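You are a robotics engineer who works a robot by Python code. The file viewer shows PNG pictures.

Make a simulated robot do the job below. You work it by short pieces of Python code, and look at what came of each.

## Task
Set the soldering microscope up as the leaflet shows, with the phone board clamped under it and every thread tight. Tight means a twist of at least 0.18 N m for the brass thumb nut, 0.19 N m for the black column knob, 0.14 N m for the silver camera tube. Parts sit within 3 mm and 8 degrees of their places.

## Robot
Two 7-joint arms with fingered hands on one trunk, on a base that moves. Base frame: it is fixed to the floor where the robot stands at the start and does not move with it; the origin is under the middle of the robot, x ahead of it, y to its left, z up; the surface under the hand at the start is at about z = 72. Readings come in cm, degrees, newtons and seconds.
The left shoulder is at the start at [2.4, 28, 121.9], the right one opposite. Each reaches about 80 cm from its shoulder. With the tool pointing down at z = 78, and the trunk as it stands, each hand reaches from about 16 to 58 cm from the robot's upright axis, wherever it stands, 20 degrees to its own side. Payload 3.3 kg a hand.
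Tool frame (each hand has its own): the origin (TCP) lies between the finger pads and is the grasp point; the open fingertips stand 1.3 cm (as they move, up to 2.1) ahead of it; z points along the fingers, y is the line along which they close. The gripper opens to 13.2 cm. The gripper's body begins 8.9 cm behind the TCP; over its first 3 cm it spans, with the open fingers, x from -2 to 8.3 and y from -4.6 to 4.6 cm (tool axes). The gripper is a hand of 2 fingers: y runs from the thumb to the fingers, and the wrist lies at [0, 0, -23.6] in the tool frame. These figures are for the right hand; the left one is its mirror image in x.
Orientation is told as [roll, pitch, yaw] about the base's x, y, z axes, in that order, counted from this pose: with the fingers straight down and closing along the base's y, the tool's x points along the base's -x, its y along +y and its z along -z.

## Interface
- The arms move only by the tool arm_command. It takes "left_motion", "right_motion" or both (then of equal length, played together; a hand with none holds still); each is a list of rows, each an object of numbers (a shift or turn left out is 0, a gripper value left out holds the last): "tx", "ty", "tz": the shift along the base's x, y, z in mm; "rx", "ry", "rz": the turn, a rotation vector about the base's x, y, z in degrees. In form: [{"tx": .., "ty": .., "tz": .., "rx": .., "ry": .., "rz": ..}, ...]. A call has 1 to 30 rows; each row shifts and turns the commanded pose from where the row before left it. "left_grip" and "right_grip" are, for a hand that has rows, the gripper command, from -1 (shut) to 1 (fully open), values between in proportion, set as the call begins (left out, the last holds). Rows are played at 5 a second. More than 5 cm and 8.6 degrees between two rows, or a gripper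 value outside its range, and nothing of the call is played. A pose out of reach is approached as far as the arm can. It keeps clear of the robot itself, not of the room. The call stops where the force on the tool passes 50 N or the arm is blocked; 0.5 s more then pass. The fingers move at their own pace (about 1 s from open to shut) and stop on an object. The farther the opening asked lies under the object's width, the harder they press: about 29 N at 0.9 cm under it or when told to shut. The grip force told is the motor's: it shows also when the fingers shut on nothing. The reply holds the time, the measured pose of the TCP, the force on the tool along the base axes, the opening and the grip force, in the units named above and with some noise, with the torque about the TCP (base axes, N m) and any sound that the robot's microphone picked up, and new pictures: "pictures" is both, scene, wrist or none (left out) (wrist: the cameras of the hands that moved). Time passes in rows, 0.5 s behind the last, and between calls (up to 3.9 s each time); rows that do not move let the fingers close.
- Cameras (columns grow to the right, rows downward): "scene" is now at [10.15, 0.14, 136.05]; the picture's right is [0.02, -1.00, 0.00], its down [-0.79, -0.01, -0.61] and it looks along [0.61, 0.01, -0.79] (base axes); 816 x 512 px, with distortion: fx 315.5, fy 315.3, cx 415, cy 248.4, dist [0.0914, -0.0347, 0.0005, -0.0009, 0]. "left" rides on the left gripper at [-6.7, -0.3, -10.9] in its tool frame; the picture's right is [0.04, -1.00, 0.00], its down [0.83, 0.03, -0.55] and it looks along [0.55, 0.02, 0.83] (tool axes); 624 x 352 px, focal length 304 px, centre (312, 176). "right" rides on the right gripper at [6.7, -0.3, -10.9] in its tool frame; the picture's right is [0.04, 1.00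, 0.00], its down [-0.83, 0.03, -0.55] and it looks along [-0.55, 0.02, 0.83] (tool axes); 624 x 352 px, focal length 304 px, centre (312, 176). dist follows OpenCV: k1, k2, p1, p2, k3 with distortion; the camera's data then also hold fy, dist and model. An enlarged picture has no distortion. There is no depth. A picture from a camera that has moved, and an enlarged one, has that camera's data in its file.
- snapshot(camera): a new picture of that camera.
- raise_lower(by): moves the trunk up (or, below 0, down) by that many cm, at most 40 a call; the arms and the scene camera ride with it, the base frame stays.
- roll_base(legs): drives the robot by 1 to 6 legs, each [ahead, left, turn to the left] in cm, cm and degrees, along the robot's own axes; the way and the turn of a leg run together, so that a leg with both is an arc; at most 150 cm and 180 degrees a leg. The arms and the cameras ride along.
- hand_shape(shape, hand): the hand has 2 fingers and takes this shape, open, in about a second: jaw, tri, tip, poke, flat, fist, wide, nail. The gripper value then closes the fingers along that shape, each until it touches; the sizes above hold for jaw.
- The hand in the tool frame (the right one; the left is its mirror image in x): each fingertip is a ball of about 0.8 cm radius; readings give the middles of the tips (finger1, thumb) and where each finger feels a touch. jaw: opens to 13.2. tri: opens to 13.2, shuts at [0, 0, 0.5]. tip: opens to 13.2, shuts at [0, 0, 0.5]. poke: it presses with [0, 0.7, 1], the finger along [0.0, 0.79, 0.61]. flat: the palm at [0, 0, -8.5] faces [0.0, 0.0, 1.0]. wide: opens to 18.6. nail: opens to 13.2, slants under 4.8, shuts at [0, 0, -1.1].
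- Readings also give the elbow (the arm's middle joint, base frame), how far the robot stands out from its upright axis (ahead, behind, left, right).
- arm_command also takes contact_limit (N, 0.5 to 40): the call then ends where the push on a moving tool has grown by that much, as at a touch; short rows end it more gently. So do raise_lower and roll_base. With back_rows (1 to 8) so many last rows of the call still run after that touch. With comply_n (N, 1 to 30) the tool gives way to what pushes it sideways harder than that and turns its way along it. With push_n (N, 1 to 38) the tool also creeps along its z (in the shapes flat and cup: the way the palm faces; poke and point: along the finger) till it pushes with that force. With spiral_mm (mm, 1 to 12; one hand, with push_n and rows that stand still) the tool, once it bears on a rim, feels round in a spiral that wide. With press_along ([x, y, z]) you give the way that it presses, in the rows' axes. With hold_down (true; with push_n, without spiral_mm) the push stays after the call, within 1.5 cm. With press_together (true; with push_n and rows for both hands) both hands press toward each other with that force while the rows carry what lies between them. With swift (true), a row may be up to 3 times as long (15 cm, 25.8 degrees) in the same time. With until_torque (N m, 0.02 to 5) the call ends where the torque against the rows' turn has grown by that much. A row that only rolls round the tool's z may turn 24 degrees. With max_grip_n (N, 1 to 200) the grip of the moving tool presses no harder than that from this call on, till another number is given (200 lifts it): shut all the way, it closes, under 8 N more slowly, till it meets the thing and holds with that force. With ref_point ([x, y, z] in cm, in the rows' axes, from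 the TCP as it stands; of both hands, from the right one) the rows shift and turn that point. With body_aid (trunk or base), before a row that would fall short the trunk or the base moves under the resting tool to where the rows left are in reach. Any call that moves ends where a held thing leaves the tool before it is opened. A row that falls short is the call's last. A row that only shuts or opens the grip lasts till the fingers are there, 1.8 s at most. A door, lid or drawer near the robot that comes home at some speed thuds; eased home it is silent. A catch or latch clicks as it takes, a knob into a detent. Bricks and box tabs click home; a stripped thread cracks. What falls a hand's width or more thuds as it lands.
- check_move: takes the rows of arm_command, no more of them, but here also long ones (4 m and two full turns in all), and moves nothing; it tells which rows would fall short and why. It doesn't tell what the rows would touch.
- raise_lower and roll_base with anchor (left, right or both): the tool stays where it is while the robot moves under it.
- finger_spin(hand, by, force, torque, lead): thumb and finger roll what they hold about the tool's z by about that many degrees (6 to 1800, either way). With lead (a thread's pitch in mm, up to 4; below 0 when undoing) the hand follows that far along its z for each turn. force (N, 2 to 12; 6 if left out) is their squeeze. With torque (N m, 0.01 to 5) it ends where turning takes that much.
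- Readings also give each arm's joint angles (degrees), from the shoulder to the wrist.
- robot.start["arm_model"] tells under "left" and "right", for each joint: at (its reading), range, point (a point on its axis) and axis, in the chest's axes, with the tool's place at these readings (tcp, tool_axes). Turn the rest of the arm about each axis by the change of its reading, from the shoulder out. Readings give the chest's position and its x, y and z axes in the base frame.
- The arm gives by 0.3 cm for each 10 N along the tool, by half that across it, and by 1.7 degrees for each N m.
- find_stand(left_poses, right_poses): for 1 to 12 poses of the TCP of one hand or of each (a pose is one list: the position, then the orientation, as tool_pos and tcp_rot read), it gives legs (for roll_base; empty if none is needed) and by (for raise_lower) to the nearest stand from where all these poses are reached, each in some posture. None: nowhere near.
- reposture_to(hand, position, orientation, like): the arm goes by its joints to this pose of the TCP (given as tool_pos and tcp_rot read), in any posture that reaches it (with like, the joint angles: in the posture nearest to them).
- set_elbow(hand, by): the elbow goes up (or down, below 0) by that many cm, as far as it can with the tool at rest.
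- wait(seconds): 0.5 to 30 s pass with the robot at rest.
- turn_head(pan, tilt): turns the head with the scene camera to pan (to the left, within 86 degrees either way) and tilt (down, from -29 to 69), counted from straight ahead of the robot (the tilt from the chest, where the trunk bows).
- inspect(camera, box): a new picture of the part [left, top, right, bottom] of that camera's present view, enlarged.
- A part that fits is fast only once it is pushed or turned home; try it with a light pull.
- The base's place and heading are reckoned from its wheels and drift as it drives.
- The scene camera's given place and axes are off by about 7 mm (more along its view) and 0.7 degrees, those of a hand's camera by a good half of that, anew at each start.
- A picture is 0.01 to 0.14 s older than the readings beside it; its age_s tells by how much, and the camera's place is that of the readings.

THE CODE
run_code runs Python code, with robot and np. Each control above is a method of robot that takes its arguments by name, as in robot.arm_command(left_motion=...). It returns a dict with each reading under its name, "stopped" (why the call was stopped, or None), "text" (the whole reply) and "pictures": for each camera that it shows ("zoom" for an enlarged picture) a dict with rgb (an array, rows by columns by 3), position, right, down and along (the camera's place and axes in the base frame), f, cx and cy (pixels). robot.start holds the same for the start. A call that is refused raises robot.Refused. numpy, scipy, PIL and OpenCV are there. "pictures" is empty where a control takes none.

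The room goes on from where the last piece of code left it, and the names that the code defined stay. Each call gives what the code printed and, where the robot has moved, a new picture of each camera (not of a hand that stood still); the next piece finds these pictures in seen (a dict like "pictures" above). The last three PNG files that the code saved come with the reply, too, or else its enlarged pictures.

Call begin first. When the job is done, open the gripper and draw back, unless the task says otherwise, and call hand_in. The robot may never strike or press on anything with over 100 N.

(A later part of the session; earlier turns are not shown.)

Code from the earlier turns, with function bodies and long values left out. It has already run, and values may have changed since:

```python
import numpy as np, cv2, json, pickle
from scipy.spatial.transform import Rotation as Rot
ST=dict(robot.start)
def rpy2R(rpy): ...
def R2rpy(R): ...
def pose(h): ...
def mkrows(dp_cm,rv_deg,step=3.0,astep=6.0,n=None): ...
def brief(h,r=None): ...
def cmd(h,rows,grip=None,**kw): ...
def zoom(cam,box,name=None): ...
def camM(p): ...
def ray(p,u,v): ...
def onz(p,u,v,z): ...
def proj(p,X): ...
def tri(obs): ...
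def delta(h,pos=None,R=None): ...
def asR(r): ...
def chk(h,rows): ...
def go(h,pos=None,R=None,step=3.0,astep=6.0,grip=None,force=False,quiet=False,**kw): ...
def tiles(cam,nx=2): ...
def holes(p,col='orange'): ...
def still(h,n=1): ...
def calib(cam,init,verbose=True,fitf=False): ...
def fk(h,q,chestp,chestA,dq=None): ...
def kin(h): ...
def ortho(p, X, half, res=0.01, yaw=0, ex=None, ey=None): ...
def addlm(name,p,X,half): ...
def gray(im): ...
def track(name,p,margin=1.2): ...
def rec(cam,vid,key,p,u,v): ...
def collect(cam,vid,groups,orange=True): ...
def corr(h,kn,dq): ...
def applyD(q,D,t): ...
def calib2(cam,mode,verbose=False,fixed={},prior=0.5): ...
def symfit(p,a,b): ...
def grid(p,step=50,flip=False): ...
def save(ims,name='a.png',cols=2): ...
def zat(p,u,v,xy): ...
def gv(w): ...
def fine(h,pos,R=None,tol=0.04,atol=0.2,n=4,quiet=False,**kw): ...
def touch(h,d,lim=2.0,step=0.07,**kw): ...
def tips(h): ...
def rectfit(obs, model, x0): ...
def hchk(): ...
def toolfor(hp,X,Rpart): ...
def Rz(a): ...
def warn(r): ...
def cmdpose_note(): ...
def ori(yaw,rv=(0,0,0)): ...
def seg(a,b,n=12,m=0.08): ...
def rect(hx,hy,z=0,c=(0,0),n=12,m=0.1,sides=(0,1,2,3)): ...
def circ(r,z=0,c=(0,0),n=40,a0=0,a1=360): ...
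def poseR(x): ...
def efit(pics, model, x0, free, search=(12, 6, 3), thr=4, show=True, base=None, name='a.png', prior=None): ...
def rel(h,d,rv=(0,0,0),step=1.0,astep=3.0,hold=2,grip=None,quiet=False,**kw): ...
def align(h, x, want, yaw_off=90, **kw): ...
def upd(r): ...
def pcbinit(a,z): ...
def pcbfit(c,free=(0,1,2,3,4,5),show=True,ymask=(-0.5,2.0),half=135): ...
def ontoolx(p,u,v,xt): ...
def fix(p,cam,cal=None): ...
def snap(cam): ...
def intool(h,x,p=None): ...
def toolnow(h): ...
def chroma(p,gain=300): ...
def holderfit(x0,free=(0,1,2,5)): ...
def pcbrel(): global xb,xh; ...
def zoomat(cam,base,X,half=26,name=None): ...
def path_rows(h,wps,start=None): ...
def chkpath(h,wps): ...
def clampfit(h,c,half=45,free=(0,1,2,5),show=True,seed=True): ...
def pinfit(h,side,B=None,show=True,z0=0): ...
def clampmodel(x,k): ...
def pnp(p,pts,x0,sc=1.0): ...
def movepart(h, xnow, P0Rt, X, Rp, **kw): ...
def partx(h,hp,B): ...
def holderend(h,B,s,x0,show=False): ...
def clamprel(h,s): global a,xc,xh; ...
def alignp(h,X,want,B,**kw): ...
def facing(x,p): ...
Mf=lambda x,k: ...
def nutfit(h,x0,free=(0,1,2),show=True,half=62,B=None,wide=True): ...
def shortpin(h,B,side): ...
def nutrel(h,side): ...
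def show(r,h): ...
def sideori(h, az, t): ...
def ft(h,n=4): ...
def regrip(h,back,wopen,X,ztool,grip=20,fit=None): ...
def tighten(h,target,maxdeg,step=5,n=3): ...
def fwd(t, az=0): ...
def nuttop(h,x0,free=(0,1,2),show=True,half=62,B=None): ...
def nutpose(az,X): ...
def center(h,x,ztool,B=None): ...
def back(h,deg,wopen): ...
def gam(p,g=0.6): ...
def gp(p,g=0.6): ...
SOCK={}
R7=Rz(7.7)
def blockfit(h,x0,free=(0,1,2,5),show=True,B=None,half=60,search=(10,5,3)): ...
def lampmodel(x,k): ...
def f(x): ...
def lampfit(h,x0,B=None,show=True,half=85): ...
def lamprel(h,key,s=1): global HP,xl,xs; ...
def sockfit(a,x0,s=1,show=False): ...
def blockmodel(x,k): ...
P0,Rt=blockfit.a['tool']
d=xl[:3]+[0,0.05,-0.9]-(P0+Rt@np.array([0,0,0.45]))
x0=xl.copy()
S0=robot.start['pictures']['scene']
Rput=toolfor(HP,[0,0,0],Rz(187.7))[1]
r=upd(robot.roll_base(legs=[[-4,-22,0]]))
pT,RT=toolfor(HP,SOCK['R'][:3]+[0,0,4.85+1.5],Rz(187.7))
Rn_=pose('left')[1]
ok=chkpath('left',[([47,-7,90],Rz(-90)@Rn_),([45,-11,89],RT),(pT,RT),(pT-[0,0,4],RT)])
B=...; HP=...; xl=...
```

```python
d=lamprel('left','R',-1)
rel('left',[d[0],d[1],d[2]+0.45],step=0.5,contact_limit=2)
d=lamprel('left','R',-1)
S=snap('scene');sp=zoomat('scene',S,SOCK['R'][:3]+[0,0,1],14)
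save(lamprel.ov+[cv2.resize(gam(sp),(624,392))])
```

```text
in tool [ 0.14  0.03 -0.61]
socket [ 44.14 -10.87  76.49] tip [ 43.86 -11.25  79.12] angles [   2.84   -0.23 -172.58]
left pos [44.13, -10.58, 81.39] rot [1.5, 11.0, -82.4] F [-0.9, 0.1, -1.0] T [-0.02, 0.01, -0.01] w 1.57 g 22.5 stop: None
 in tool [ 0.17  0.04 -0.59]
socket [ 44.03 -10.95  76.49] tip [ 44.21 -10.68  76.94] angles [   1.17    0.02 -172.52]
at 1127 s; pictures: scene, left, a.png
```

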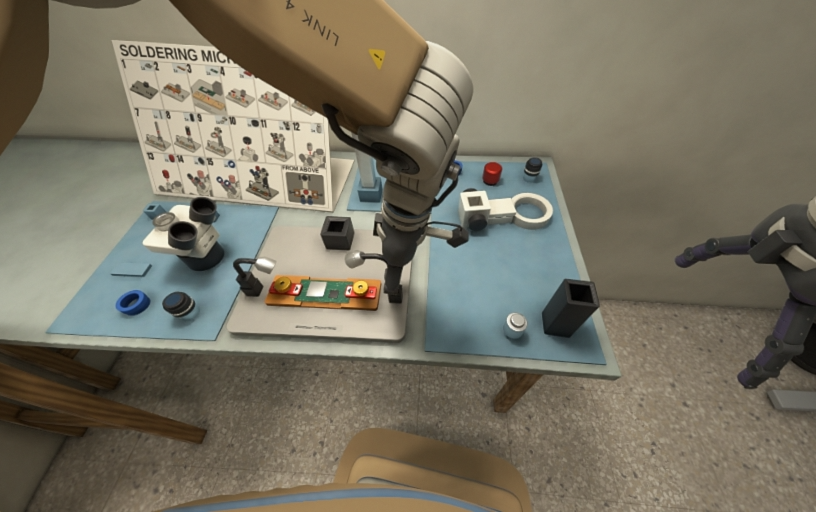

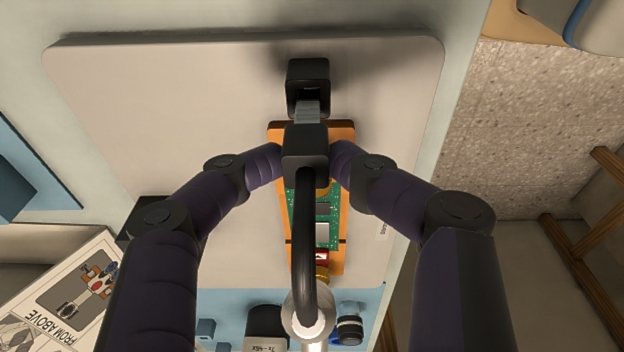

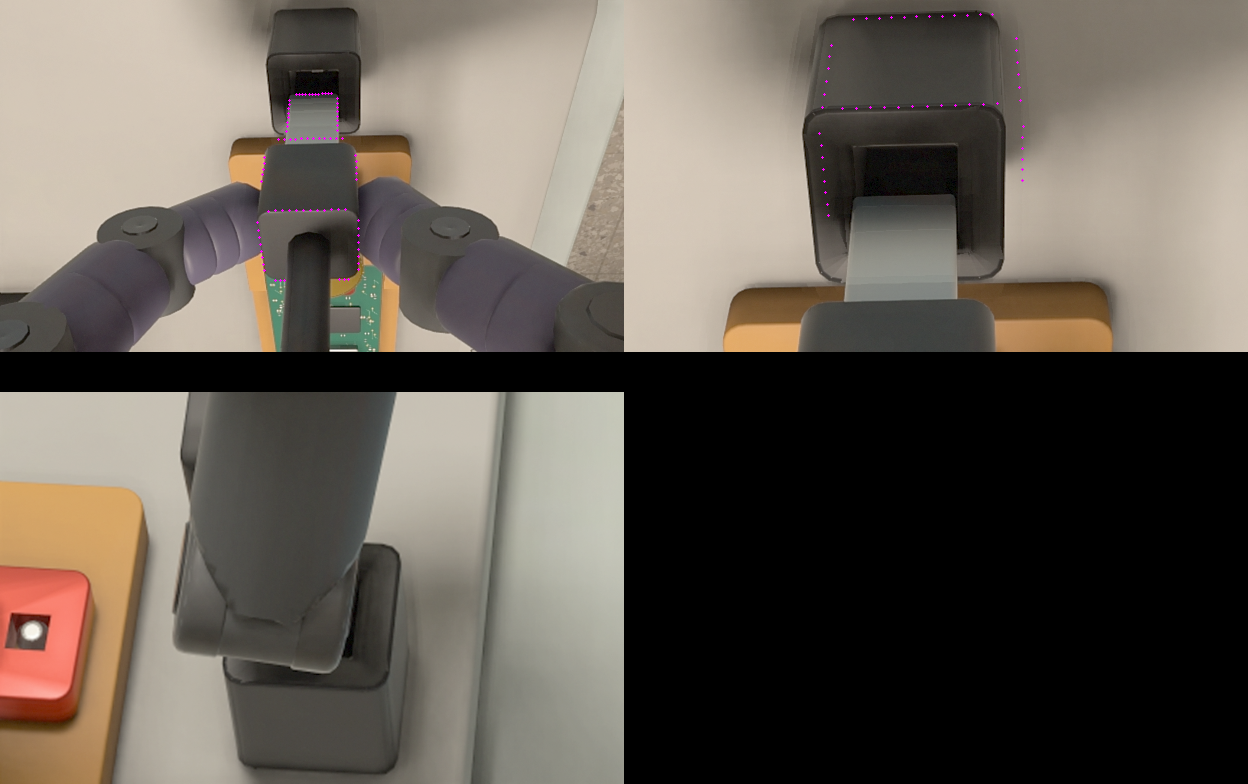

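```python
print(pose('left'))
```

```text
(array([ 44.13, -10.58,  81.39]), array([[-0.13,  0.99,  0.  ],
       [ 0.97,  0.13,  0.19],
       [ 0.19,  0.03, -0.98]]))
at 1127 s; pictures: none, as the robot has not moved
```

```python
rel('left',[0,-0.22,0])
r=touch('left',[0,0,-3.1],lim=4,step=0.08);print(r['stopped'])
print(ft('left',3))
```

```text
left pos [44.09, -10.75, 81.31] rot [1.5, 11.0, -82.4] F [-0.2, -0.1, -0.7] T [0.0, 0.0, -0.03] w 1.57 g 21.9 stop: None
left pos [44.14, -10.84, 78.28] rot [1.5, 11.0, -82.4] F [0.9, -1.3, -1.2] T [0.0, -0.01, 0.01] w 1.48 g 22.1 stop: stopped in row 9 (left hand): the force on the tool changed by as much as was asked; the commanded pose now lies on the row's line, as far along as the tool got
stopped in row 9 (left hand): the force on the tool changed by as much as was asked; the commanded pose now lies on the row's line, as far along as the tool got
(array([ 0.87, -0.97,  0.17]), array([ 0.02, -0.04, -0.02]))
at 1137 s; pictures: scene, left
```

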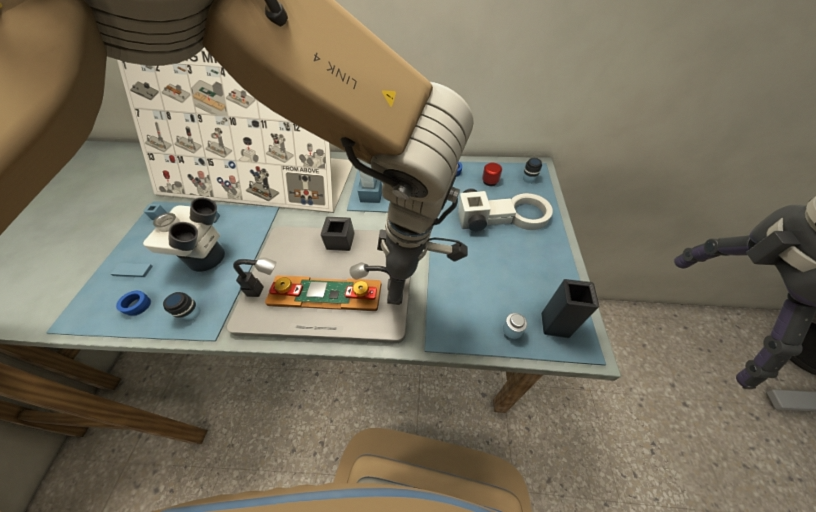

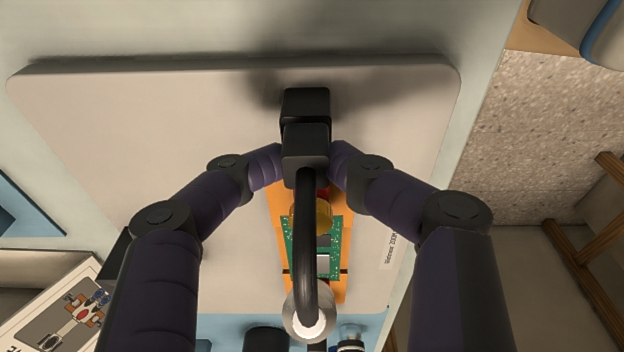

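```python
r=cmd('left',[{'tx':0}]*6,push_n=6,press_along=[0,0,-1]);brief('left');print(r['text'][-300:])
r=cmd('left',[{'tx':0}]*5,gv(3.4));brief('left')
rel('left',[0,0,5],step=0.5,contact_limit=3)
rel('left',[0,0,7],step=1,contact_limit=3)
print(ST['text'])
```

```text
left pos [44.28, -10.84, 78.12] rot [1.5, 11.0, -82.4] F [0.2, -0.1, 5.2] T [0.01, -0.04, 0.0] w 1.49 g 21.9 stop: None
s z of: [10.0, -350.0]
trunk travel left (down, up): [-39.7, 36.4]
robot x, y, heading: [5.75, -22.0, -0.4]
stands out: [44.4, 30.5, 34.0, 51.0]
chest position: [7.42, -22.51, 111.47]
chest axes: [[0.9984, -0.0049, -0.057], [0.005, 1.0, 0.0015], [0.057, -0.0017, 0.9984]]
head pan, tilt: [12.0, 52.1]
left pos [44.31, -10.84, 78.43] rot [1.5, 11.0, -82.4] F [-0.7, 0.1, 0.2] T [0.05, 0.01, -0.03] w 3.32 g 0.1 stop: None
left pos [44.15, -10.76, 83.05] rot [1.5, 11.0, -82.4] F [0.4, 0.2, -0.4] T [0.01, 0.01, -0.01] w 3.32 g 0.0 stop: None
left pos [44.15, -10.78, 90.03] rot [1.5, 11.0, -82.4] F [0.4, -0.4, -0.6] T [-0.03, -0.03, 0.0] w 3.32 g 0.1 stop: None
time_s: 1148.2
left_tool_pos: [44.15, -10.78, 90.03]
left_tcp_rot: [1.5, 11.0, -82.4]
left_contact_force: [0.4, -0.4, -0.6]
left_mean force: [-0.63, 0.2, -0.16]
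left_ft_torque: [-0.03, -0.03, 0.0]
left_gripper_width: 3.32
left_grasp_force: 0.1
left_shape: jaw
left_fingertips: [[0.06, 2.47, 0.65], [0.05, -2.6, 0.49]]
left_joint angles: [134.3, -6.9, -128.9, 95.5, -55.8, 38.7, -166.6]
left_elbow: [32.24, 0.05, 128.84]
right_tool_pos: [41.79, -50.69, 88.87]
right_tcp_rot: [0.0, -0.1, 97.3]
right_contact_force: [-0.2, 0.5, 0.5]
right_mean force: [0.11, -0.16, 0.0]
right_ft_torque: [0.02, 0.02, 0.04]
right_gripper_width: 13.13
right_grasp_force: 0.0
right_shape: jaw
right_fingertips: [[0.01, 7.42, 0.61], [0.07, -7.41, 0.52]]
right_joint angles: [132.9, 36.7, -127.3, 118.6, -65.1, 21.9, -21.1]
right_elbow: [28.99, -66.36, 126.05]
left joints allow a turn about the tool's z of: [10.0, -350.0]
trunk travel left (down, up): [-39.7, 36.4]
robot x, y, heading: [5.75, -22.0, -0.4]
stands out: [44.5, 30.5, 33.7, 51.0]
chest position: [7.45, -22.49, 111.46]
chest axes: [[0.9983, -0.0049, -0.0573], [0.005, 1.0, 0.0012], [0.0573, -0.0015, 0.9984]]
head pan, tilt: [12.0, 52.1]
at 1148 s; pictures: scene, left
```

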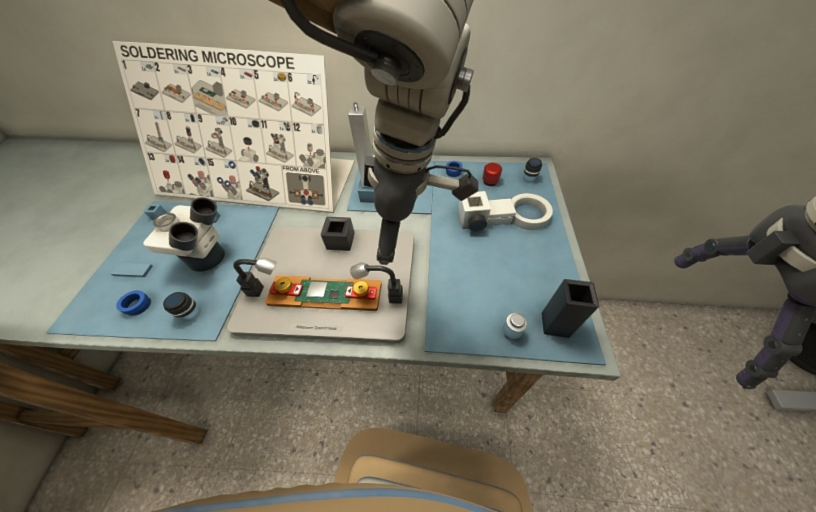

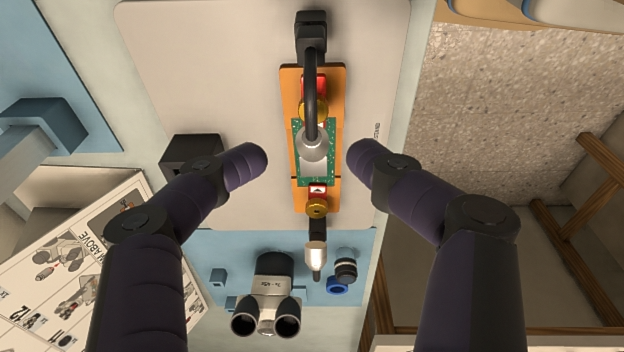

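```python
a=zoom('scene',[225,235,415,335]);b=zoom('scene',[130,108,335,208]);c=zoom('scene',[135,112,240,162]);d=zoom('scene',[230,115,335,168])
save([a],'a.png');save([b],'b.png');save([c,d],'c.png',cols=1)
```

```text
at 1148 s; pictures: a.png, b.png, c.png
```

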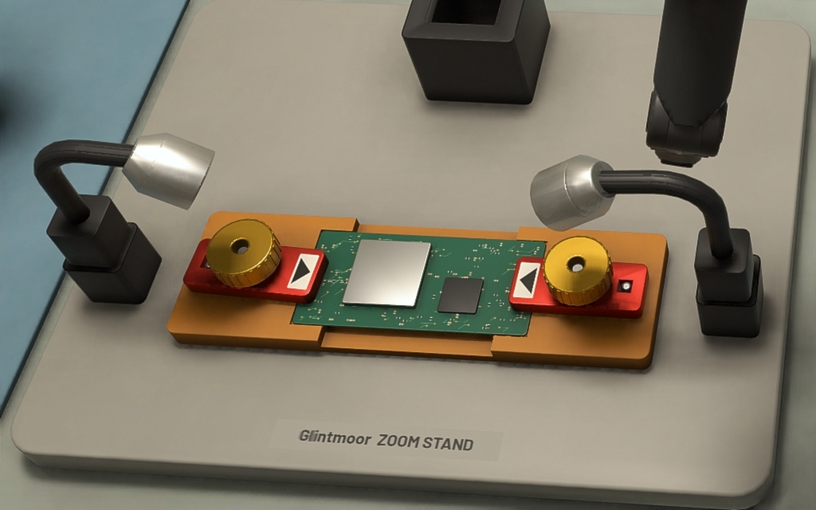

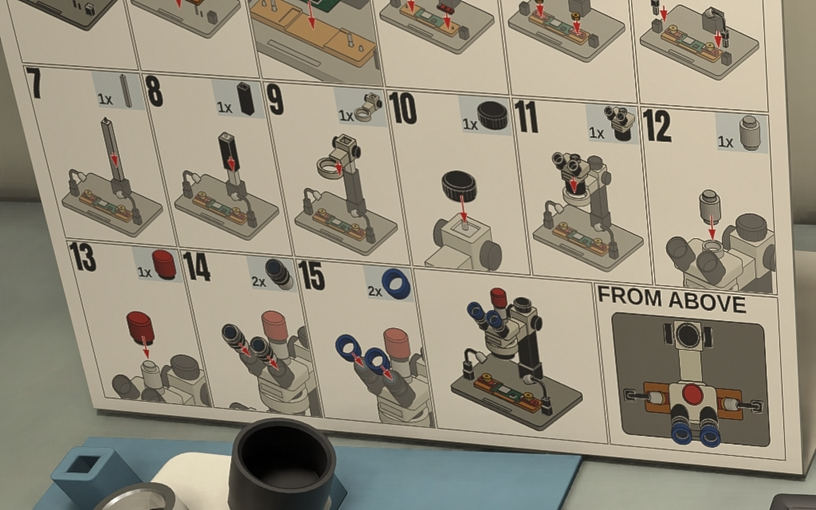

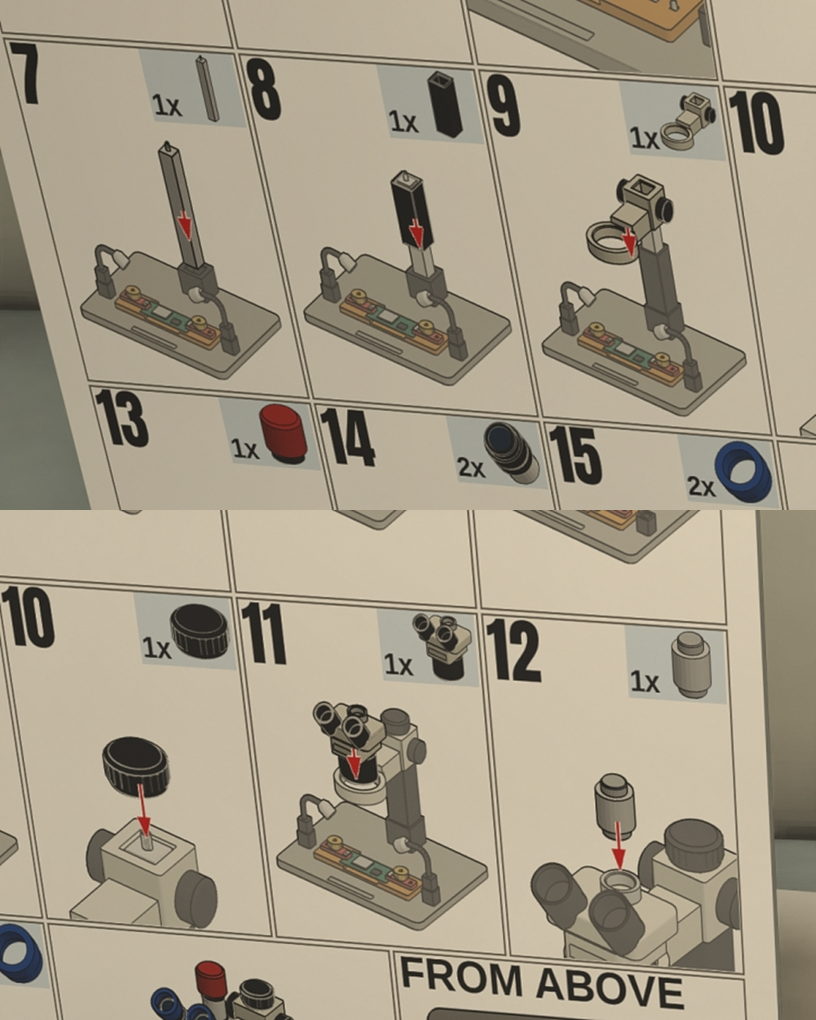

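```python
upd(robot.raise_lower(by=14));brief('left');brief('right')
go('left',[38,8,104],ori(0),step=3,astep=8)
go('left',[36,14,104],ori(90),step=3,astep=8)
r=upd(robot.turn_head(pan=8,tilt=50))
SA=snap('scene');print(SA['position'],ST['chest position'] if 'chest position' in ST else '')
print([k for k in ST.keys()])
```

```text
left pos [44.22, -10.86, 103.81] rot [1.4, 11.0, -82.4] F [0.8, 0.4, 0.9] T [0.02, -0.03, 0.01] w 3.32 g 0.1 stop: None
right pos [41.87, -50.73, 102.75] rot [0.0, -0.1, 97.3] F [0.1, 0.7, -0.9] T [0.02, 0.01, 0.0] w 13.13 g 0.0 stop: None
left pos [37.94, 7.96, 104.21] rot [0.1, -0.2, 0.4] F [-0.2, 0.2, -0.3] T [-0.03, -0.01, 0.0] w 3.32 g 0.1 stop: None
left pos [35.84, 14.1, 103.88] rot [-0.1, 0.2, 90.0] F [0.1, 0.2, 0.3] T [0.04, -0.01, -0.01] w 3.32 g 0.0 stop: None
[ 16.65 -20.36 139.03] [6.68, -22.25, 125.37]
['stopped', 'text', 'time_s', 'left_tool_pos', 'left_tcp_rot', 'left_contact_force', 'left_ft_torque', 'left_gripper_width', 'left_grasp_force', 'left_shape', 'left_fingertips', 'left_joint angles', 'left_elbow', 'right_tool_pos', 'right_tcp_rot', 'right_contact_force', 'right_ft_torque', 'right_gripper_width', 'right_grasp_force', 'right_shape', 'right_fingertips', 'right_joint angles', 'right_elbow', 'trunk travel left (down, up)', 'robot x, y, heading', 'stands out', 'chest position', 'chest axes', 'head pan, tilt', 'pictures', 'arm_model', 'left hand out of reach, approached as far as the arm can', 'right hand out of reach, approached as far as the arm can', "left joints allow a turn about the tool's z of", "right joints allow a turn about the tool's z of", 'left_mean force', 'right_mean force', 'stopped in row 19 (left hand)', 'stopped in row 15 (right hand)', 'stopped in row 14 (right hand)', 'stopped in row 22 (right hand)',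 'stopped in row 6 (right hand)', 'stopped in row 7 (left hand)', 'stopped in row 2 (left hand)', 'stopped in row 11 (left hand)', 'stopped in row 13 (left hand)', 'stopped in row 8 (left hand)', 'stopped in row 5 (left hand)', 'stopped in row 14 (left hand)', 'stopped in row 12 (left hand)', 'stopped in row 16 (left hand)', 'stopped in row 28 (left hand)', 'stopped in row 2 (right hand)', 'fingers rolled', 'strokes', 'stopped in row 9 (right hand)', 'stopped in row 16 (right hand)', 'stopped in row 9 (left hand)']
at 1158 s; pictures: scene, right, left
```

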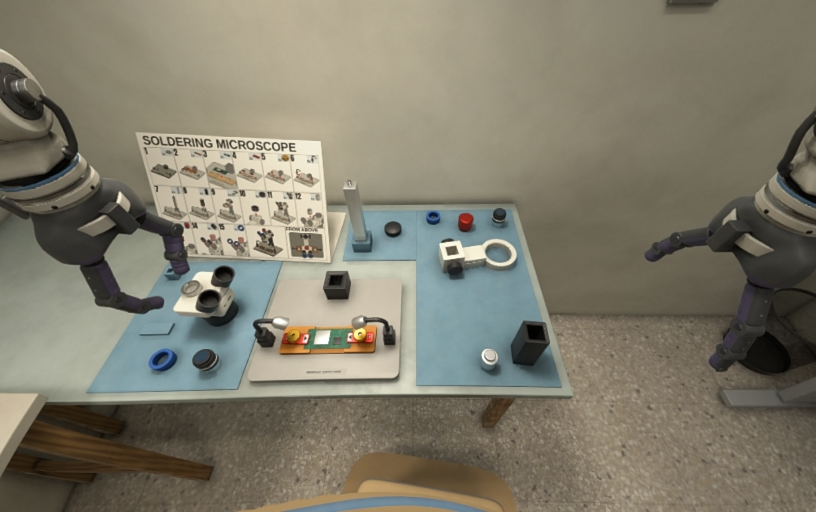

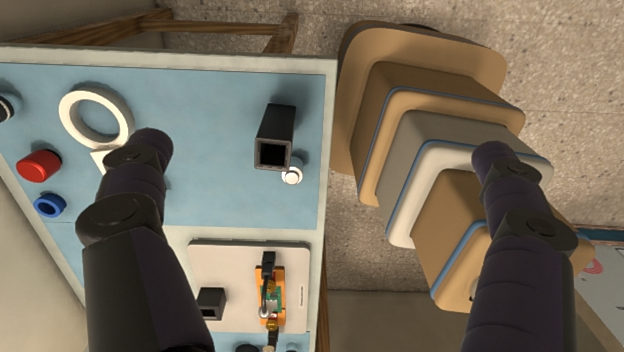

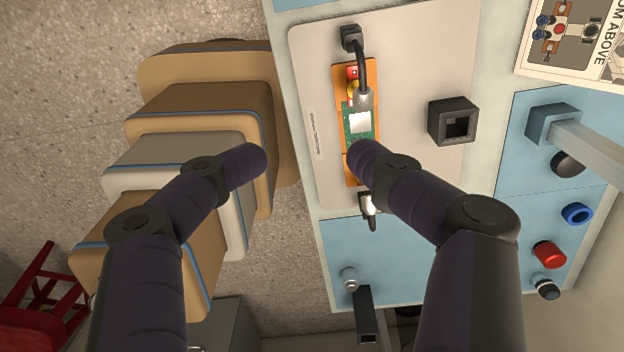

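```python
LB=snap('left')
s1=zoomat('scene',SA,[69.5,0.5,85],45)
l1=zoomat('left',LB,[69.5,0.5,80],50)
save([s1,l1],'a.png',cols=1)
print(proj(SA,[[69.5,0.5,72.5],[69.5,0.5,95]]))
```

```text
[[365.09 248.4 ]
 [351.45 182.52]]
at 1158 s; pictures: a.png
```

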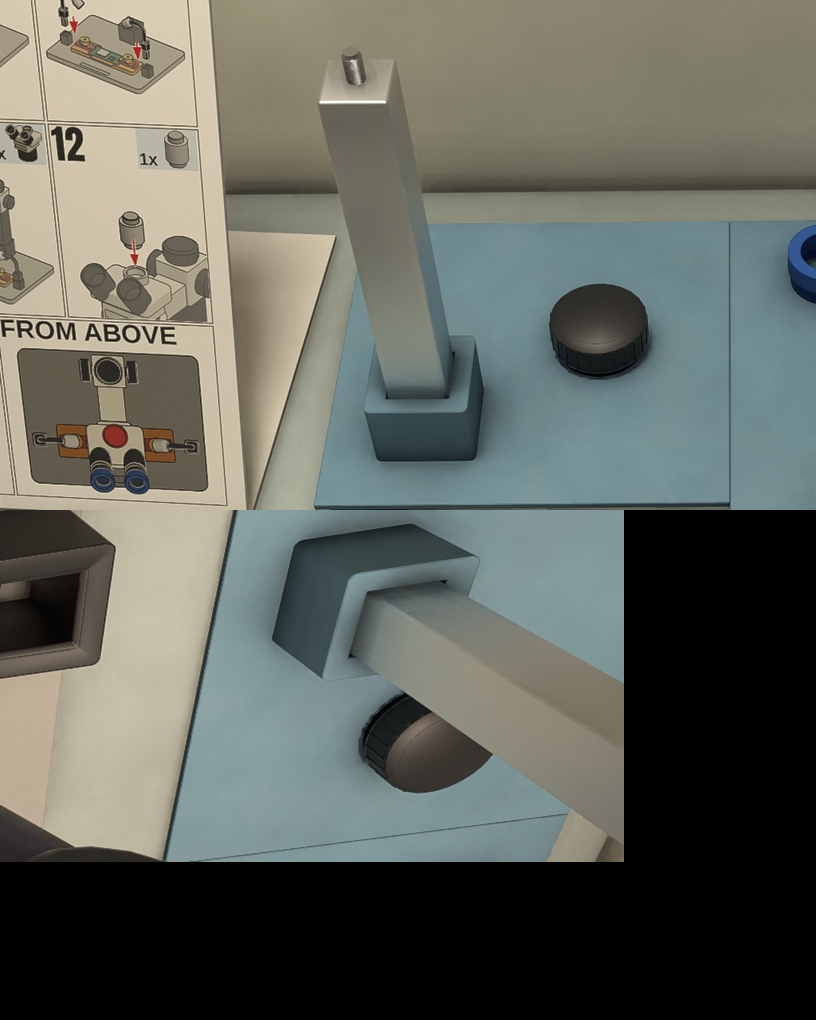

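```python
for nm,(a,b) in {'tFL':((364,412),(349,66)),'tFR':((475,413),(323,170)),'bFL':((377,459),(296,31)),'bFR':((474,459),(272,130)),'holeFL':((385,399),(366,81)),'holeFR':((449,400),(350,147))}.items():
    X,e=tri([(s1,*a),(l1,*b)]);print(nm,X,np.round(e,2))
for z in(76.5,):
    print([onz(s1,*u,z) for u in[(364,412),(475,413),(476,336)]])
    print([onz(l1,*u,z) for u in[(349,66),(323,170),(479,47)]])
print([onz(l1,*u,72.5) for u in[(296,31),(272,130),(412,14)]],[onz(s1,*u,72.5) for u in[(377,459),(474,459)]])
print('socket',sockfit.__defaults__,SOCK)
l2=zoomat('left',LB,SOCK['C'][:3],40);s2=zoomat('scene',SA,SOCK['C'][:3],43)
save([s2,l2],'a.png',cols=1)
```

```text
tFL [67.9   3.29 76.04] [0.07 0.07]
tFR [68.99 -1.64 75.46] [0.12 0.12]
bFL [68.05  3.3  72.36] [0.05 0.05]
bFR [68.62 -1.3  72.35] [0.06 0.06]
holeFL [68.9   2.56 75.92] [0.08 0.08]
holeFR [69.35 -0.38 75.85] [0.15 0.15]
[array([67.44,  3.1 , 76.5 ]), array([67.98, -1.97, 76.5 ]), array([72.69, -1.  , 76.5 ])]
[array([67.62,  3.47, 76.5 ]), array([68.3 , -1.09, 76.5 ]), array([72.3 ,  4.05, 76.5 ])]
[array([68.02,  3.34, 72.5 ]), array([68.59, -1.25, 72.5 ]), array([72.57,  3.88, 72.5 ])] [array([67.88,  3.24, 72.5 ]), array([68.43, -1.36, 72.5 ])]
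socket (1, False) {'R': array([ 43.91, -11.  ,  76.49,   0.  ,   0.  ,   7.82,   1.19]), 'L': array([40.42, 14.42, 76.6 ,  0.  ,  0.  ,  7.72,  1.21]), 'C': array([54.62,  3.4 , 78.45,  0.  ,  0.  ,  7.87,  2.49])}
at 1158 s; pictures: a.png
```

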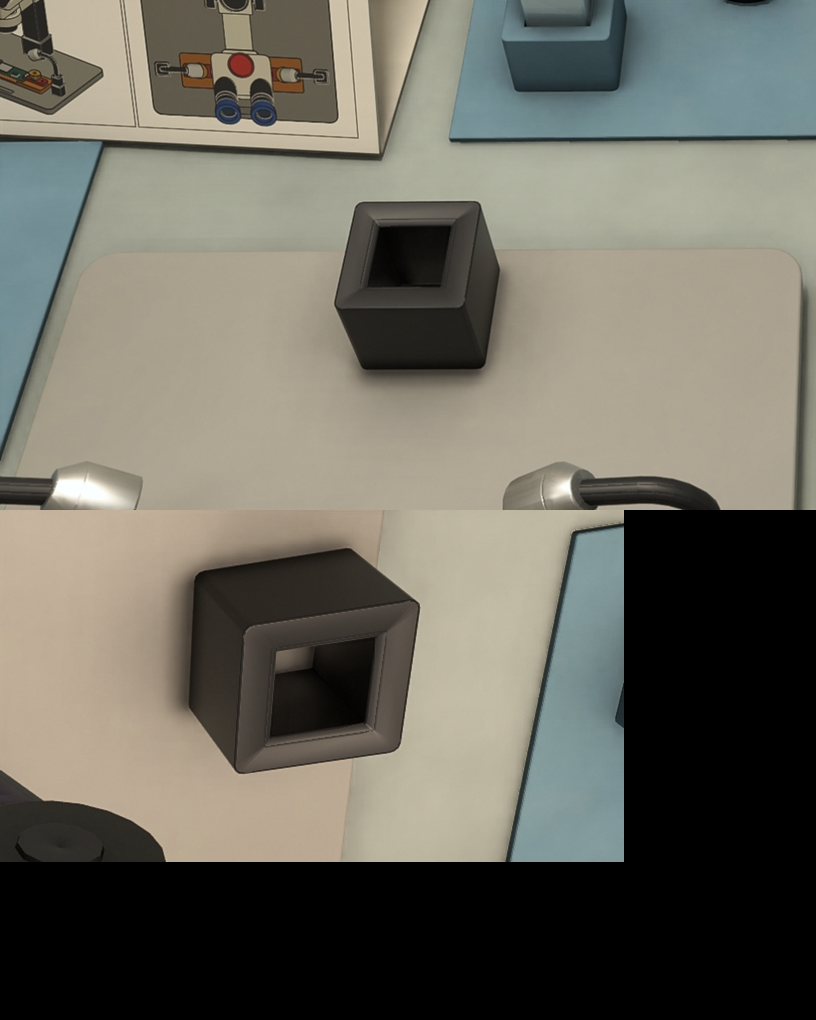

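```python
c0=np.array([70.6,1.3,0])
for uv,m in[((319,102),(-1.4,1.4,0)),((388,101),(-1.4,-1.4,0)),((395,59),(1.4,-1.4,0)),((328,60),(1.4,1.4,0)),((350,52),(0,0,0))]:
    xy=c0+R7@np.array(m);z=zat(s1,*uv,xy);print(z,onz(s1,*uv,z),xy)
# leaflet right edge
print('leaf bottom right',onz(s2,381,156,72.3),onz(l2,573,23,72.3))
z3=zoom('scene',[290,125,350,165]);z3=zoomat('scene',SA,onz(SA,321,141,100),25)
print(onz(SA,321,141,98),onz(SA,321,141,100),onz(SA,321,141,102),onz(SA,321,141,104),onz(SA,136,132,102))
print(onz(SA,333,263,72.3),onz(SA,346,213,72.3))
```

```text
93.42518290153663 [69.03  2.5  93.43] [69.03  2.5   0.  ]
93.45146380287646 [69.37 -0.18 93.45] [69.4  -0.27  0.  ]
93.28378588555098 [72.12  0.24 93.28] [72.17  0.1   0.  ]
93.25808995477126 [71.78  2.91 93.26] [71.8   2.87  0.  ]
94.76119007595189 [70.55  1.42 94.76] [70.6  1.3  0. ]
leaf bottom right [63.61  8.32 72.3 ] [65.02  5.59 72.3 ]
[79.53  9.62 98.  ] [ 76.47   8.16 100.  ] [ 73.4    6.69 102.  ] [ 70.34   5.23 104.  ] [ 71.09  44.59 102.  ]
[63.78  7.79 72.3 ] [82.55  9.33 72.3 ]
at 1158 s; pictures: 1854_zoom.png, 1855_zoom.png
```

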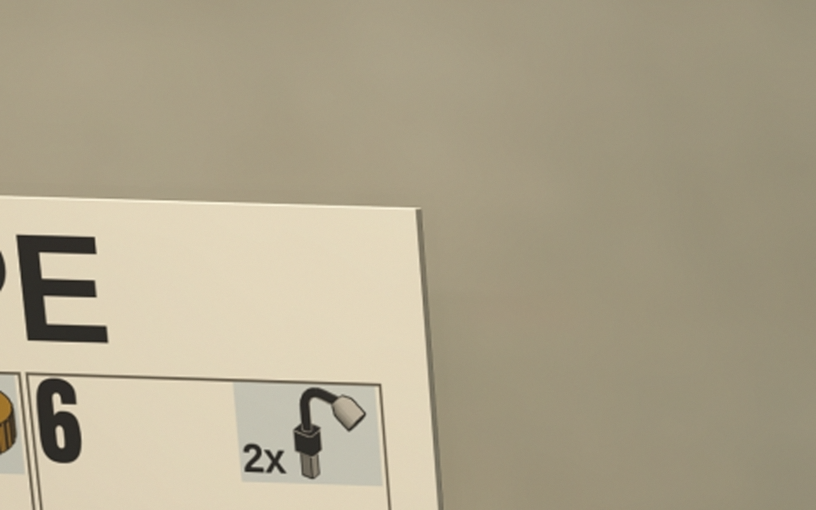

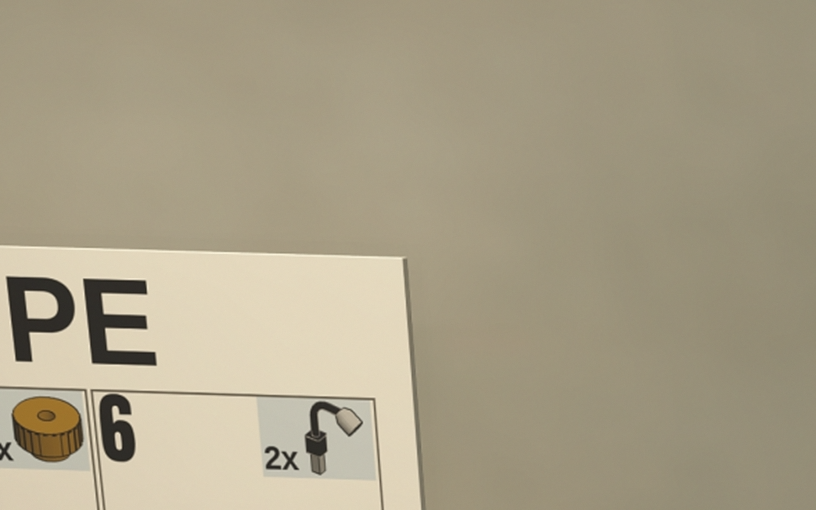

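```python
def fwdL(t,az=0): return Rot.from_rotvec(np.radians(t)*np.array([np.sin(np.radians(az)),-np.cos(np.radians(az)),0])).as_matrix()@rpy2R([0,0,az])
COL=np.array([70.6,1.3,90.5]);C=SOCK['C'][:3]+[0.25,0.1,0]
for t in(45,55,65):
    R=fwdL(t,7.7);z=R[:,2]
    print(t,z);chkpath('left',[([50,4,104],R),(COL-8*z,R),(COL,R),(COL+[0,0,8],R),([C[0],C[1],98.5],R),([C[0],C[1],92],R),([C[0]-6,C[1]-1,97],R)])
print(ST['chest position'],ST['trunk travel left (down, up)'])
```

```text
45 [ 0.7   0.09 -0.71]
every row is in reach
55 [ 0.81  0.11 -0.57]
left hand would fall short: row 14 (row 14: joint 3, 5 at its end (1 is at the shoulder); short by 2.6 cm and 0.0 degrees; another posture of the arm reaches the last pose; with body_aid the robot looks for a place from which the rows are in reach)
65 [ 0.9   0.12 -0.42]
left hand would fall short: row 2, 3 (row 2: joint 3, 4 at its end (1 is at the shoulder); short by 6.8 cm and 41.0 degrees; another posture of the arm reaches the last pose; with body_aid the robot looks for a place from which the rows are in reach)
[6.68, -22.25, 125.37] [-53.7, 22.4]
at 1158 s; pictures: scene
```

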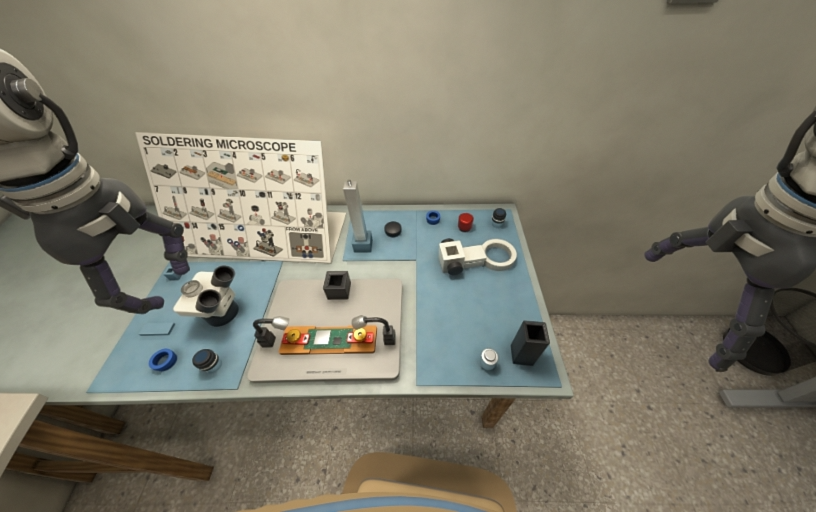

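```python
R=fwdL(50,7.7);z=R[:,2]
ok=chkpath('left',[([50,4,104],R),(COL-8*z,R),(COL,R),(COL+[0,0,8],R),([C[0],C[1],98.5],R),([C[0],C[1],92],R),([C[0]-4,C[1]-1,96],R)])
if not ok: R=fwdL(45,7.7);z=R[:,2]
go('left',[50,4,104],R,astep=7,grip=gv(6.5))
go('left',COL-8*z,R,step=2,contact_limit=4)
LB=snap('left');print(LB['tool'][0],ST['left_joint angles'],ST['left_elbow'])
```

```text
every row is in reach
left pos [50.2, 4.02, 104.0] rot [-0.2, -49.9, 8.0] F [0.0, -0.5, -0.4] T [-0.02, -0.01, 0.07] w 6.46 g 0.1 stop: None
left pos [64.45, 0.47, 95.83] rot [-0.1, -50.0, 7.9] F [0.2, 0.6, 1.0] T [0.02, 0.04, -0.05] w 6.46 g 0.0 stop: None
[64.36  0.37 95.79] [97.4, 21.7, -123.5, 93.8, -47.0, -45.0, -105.0] [36.36, 14.05, 128.12]
at 1168 s; pictures: scene, left
```

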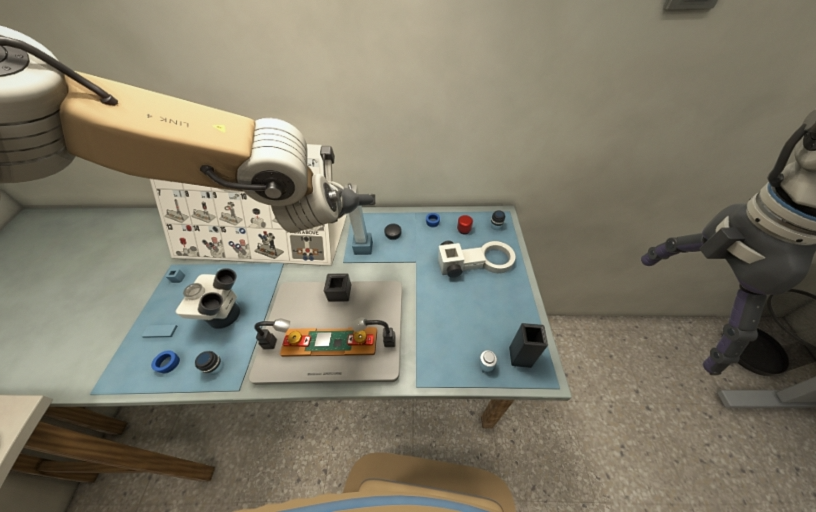

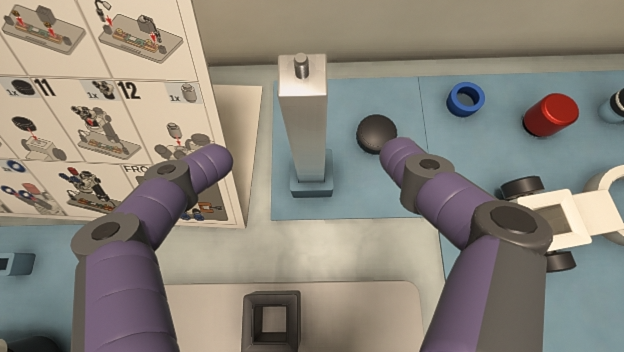

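```python
la=zoomat('left',LB,[70.6,1.3,88],80)
def colM(x,k):  # origin: top centre
    h=x[6]
    return np.vstack([rect(h,h,0,n=8),seg([-h,h,-1],[-h,h,-16],24),seg([-h,-h,-1],[-h,-h,-16],24)])
xc=efit([la,s1],colM,[70.6,1.3,93.4,0,0,7.7,1.4],(0,1,2,3,5,6),search=(10,5,2),thr=2)
xc1=efit([la],colM,xc,(0,1,3,5),search=(5,2),thr=2,show=False)
print(proj(la,[[70.6,1.3,94.8]]))
```

```text
efit [70.44  1.38 93.41 -0.05  0.    8.17  1.34] n 141 med 0.59 inl 0.84
efit [70.4   1.39 93.41  0.15  0.    9.3   1.34] n 78 med 1.05 inl 0.56
[[301.18  41.09]]
at 1168 s; pictures: a.png
```

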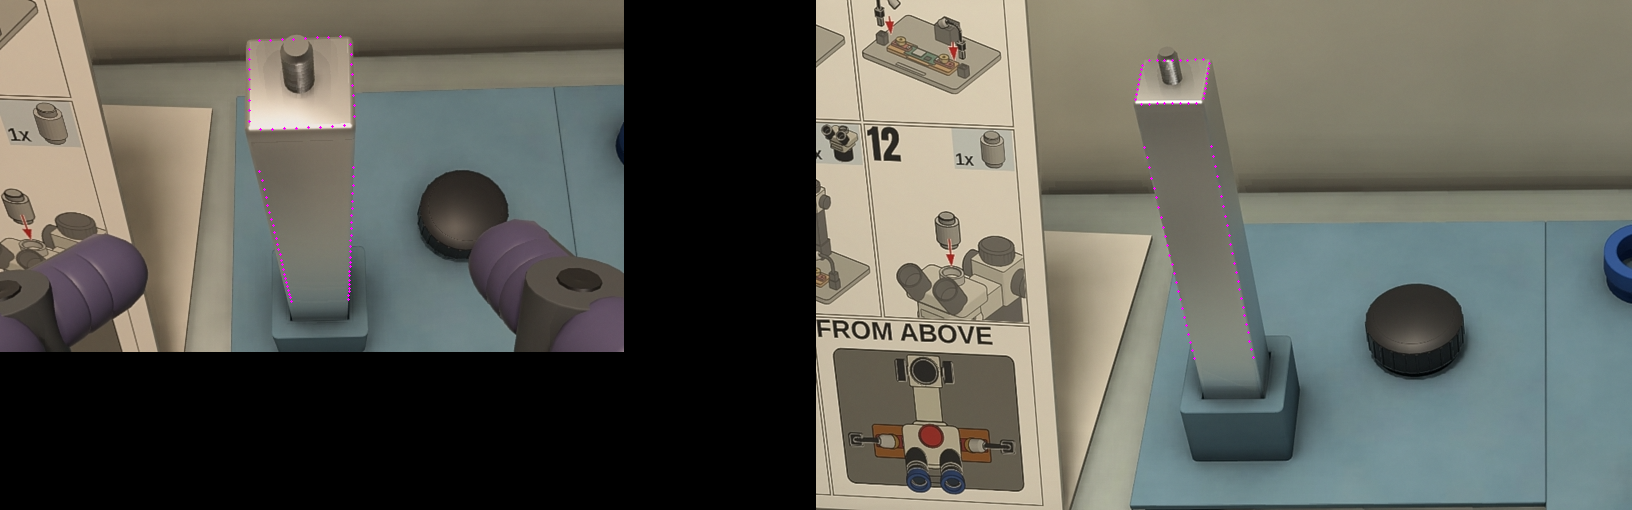

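```python
G=np.array([70.44,1.38,90.9])
alignp('left',G,[0,-0.05,0.5],LB,step=1.0,contact_limit=3,grip=gv(5.0))
B=snap('left');P0,Rt=B['tool'];print(Rt.T@(G-P0))
d=G-(P0+Rt@np.array([0,-0.05,0.5]))
if np.linalg.norm(d)>0.12: rel('left',d,step=0.4)
r=cmd('left',[{'tx':0}]*8,-1,max_grip_n=7.5);brief('left');print(ST['left_fingertips'])
r=cmd('left',[{'tx':0}]*4,-1,max_grip_n=28);brief('left');print(ST['left_fingertips'])
```

```text
left pos [70.13, 1.38, 91.13] rot [-0.1, -50.0, 7.9] F [-0.4, -0.3, 0.5] T [-0.02, -0.04, 0.01] w 5.01 g 0.0 stop: None
[-0.05 -0.03  0.38]
left pos [70.11, 1.43, 91.19] rot [-0.2, -50.3, 7.8] F [-1.0, -0.2, -0.5] T [0.03, 0.0, -0.02] w 5.01 g 0.1 stop: None
left pos [70.12, 1.44, 91.16] rot [-0.2, -50.1, 7.9] F [0.7, 0.1, 0.1] T [0.02, 0.01, -0.01] w 2.5 g 6.8 stop: None
[[-0.07, 2.09, 0.5], [0.01, -1.87, 0.36]]
left pos [70.12, 1.45, 91.14] rot [-0.1, -50.1, 7.9] F [0.7, 0.0, -0.6] T [0.03, 0.02, 0.01] w 2.42 g 27.7 stop: None
[[-0.01, 1.99, 0.41], [0.07, -1.84, 0.43]]
at 1176 s; pictures: scene, left
```

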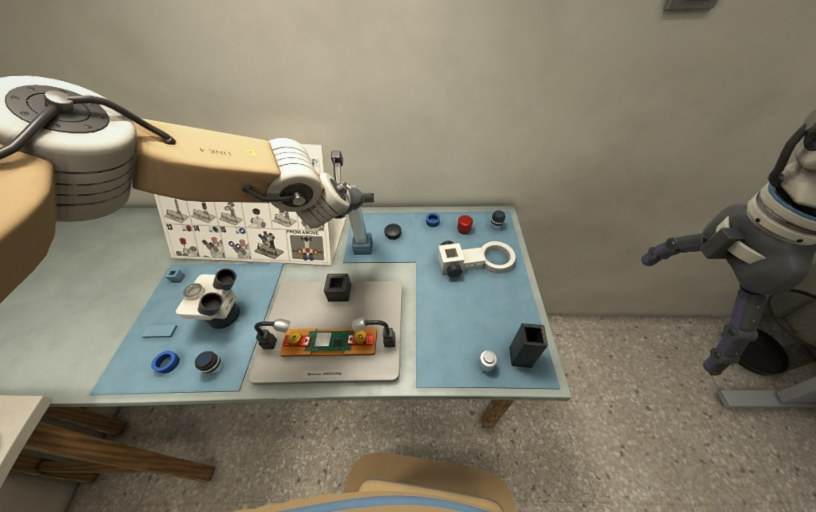

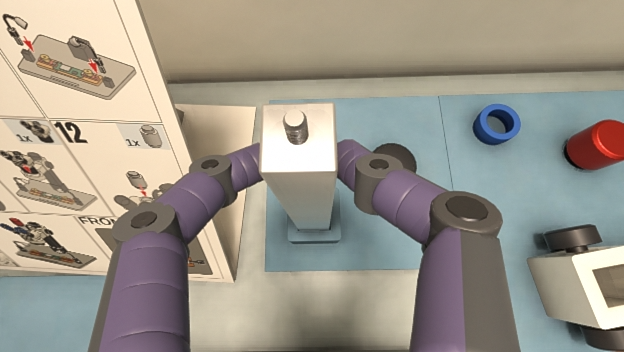

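```python
B0=snap('left')
rel('left',[0,0,2],step=0.3,contact_limit=10);print(ft('left',3))
rel('left',[0,0,6.3],step=0.5,contact_limit=6);print(ft('left',3))
B=snap('left');la=zoomat('left',B,[70.44,1.38,92],70)
SB=snap('scene');sb=zoomat('scene',SB,[70.44,1.38,84],43)
save([la,sb])
```

```text
left pos [70.24, 1.36, 93.16] rot [-0.2, -50.1, 7.9] F [0.4, 0.4, -4.1] T [-0.01, 0.01, 0.01] w 2.41 g 27.6 stop: None
(array([ 0.33,  0.07, -4.5 ]), array([ 0.01,  0.02, -0.02]))
left pos [70.05, 1.33, 99.34] rot [-0.2, -50.1, 7.9] F [-0.3, -0.1, -4.5] T [0.03, 0.02, 0.01] w 2.41 g 28.1 stop: None
(array([ 0.1 ,  0.03, -4.17]), array([-0.03,  0.  , -0.02]))
at 1183 s; pictures: scene, left, a.png
```

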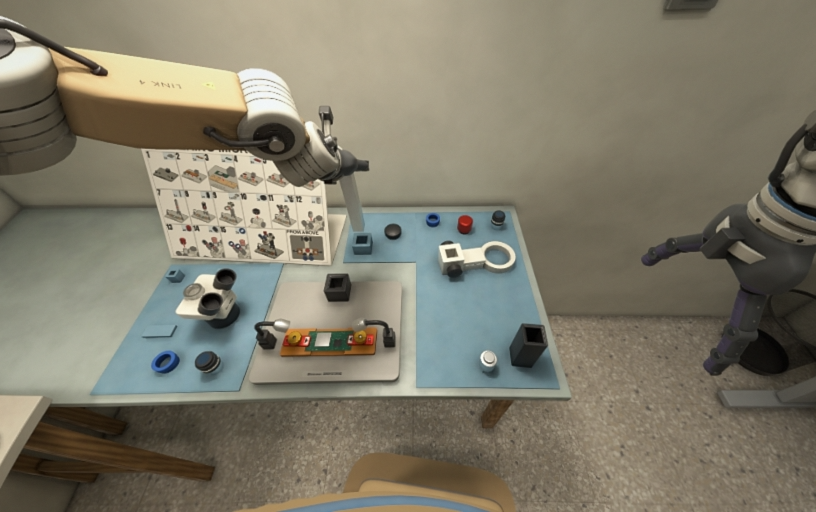

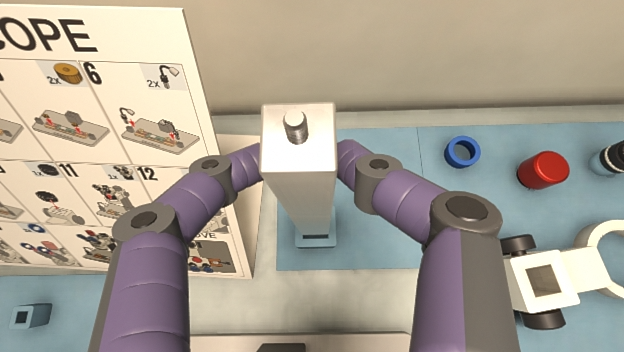

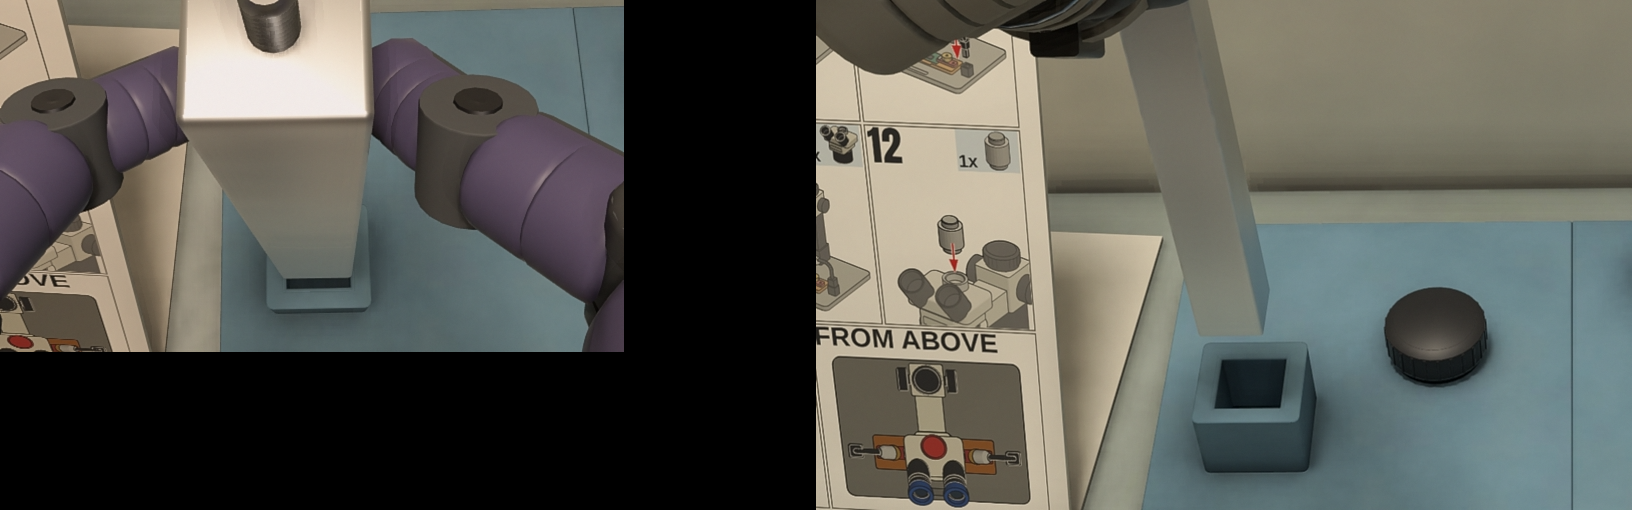

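```python
for a,b in[((382,334),(282,279)),((447,334),(351,277))]: print(tri([(sb,*a),(la,*b)]))
print(zat(sb,382,334,[68.9,2.55]),B['tool'][0]-B0['tool'][0])
go('left',[C[0]-0.35,C[1]-0.05,99.3],None,step=1.0,contact_limit=4)
B=snap('left');la=zoomat('left',B,C+[0,0,1],30)
SB=snap('scene');sb=zoomat('scene',SB,C+[0,0,1],43)
save([la,sb])
```

```text
(array([68.72,  2.52, 80.91]), [0.09771976966559798, 0.09771976966559359])
(array([69.11, -0.22, 80.83]), [0.10133913933366799, 0.1013391393336747])
80.72462172327661 [-0.06  0.04  8.29]
left pos [54.59, 3.49, 99.5] rot [-0.2, -50.1, 7.8] F [0.3, -0.4, -3.2] T [0.02, 0.02, 0.02] w 2.4 g 28.5 stop: None
at 1189 s; pictures: scene, left, a.png
```

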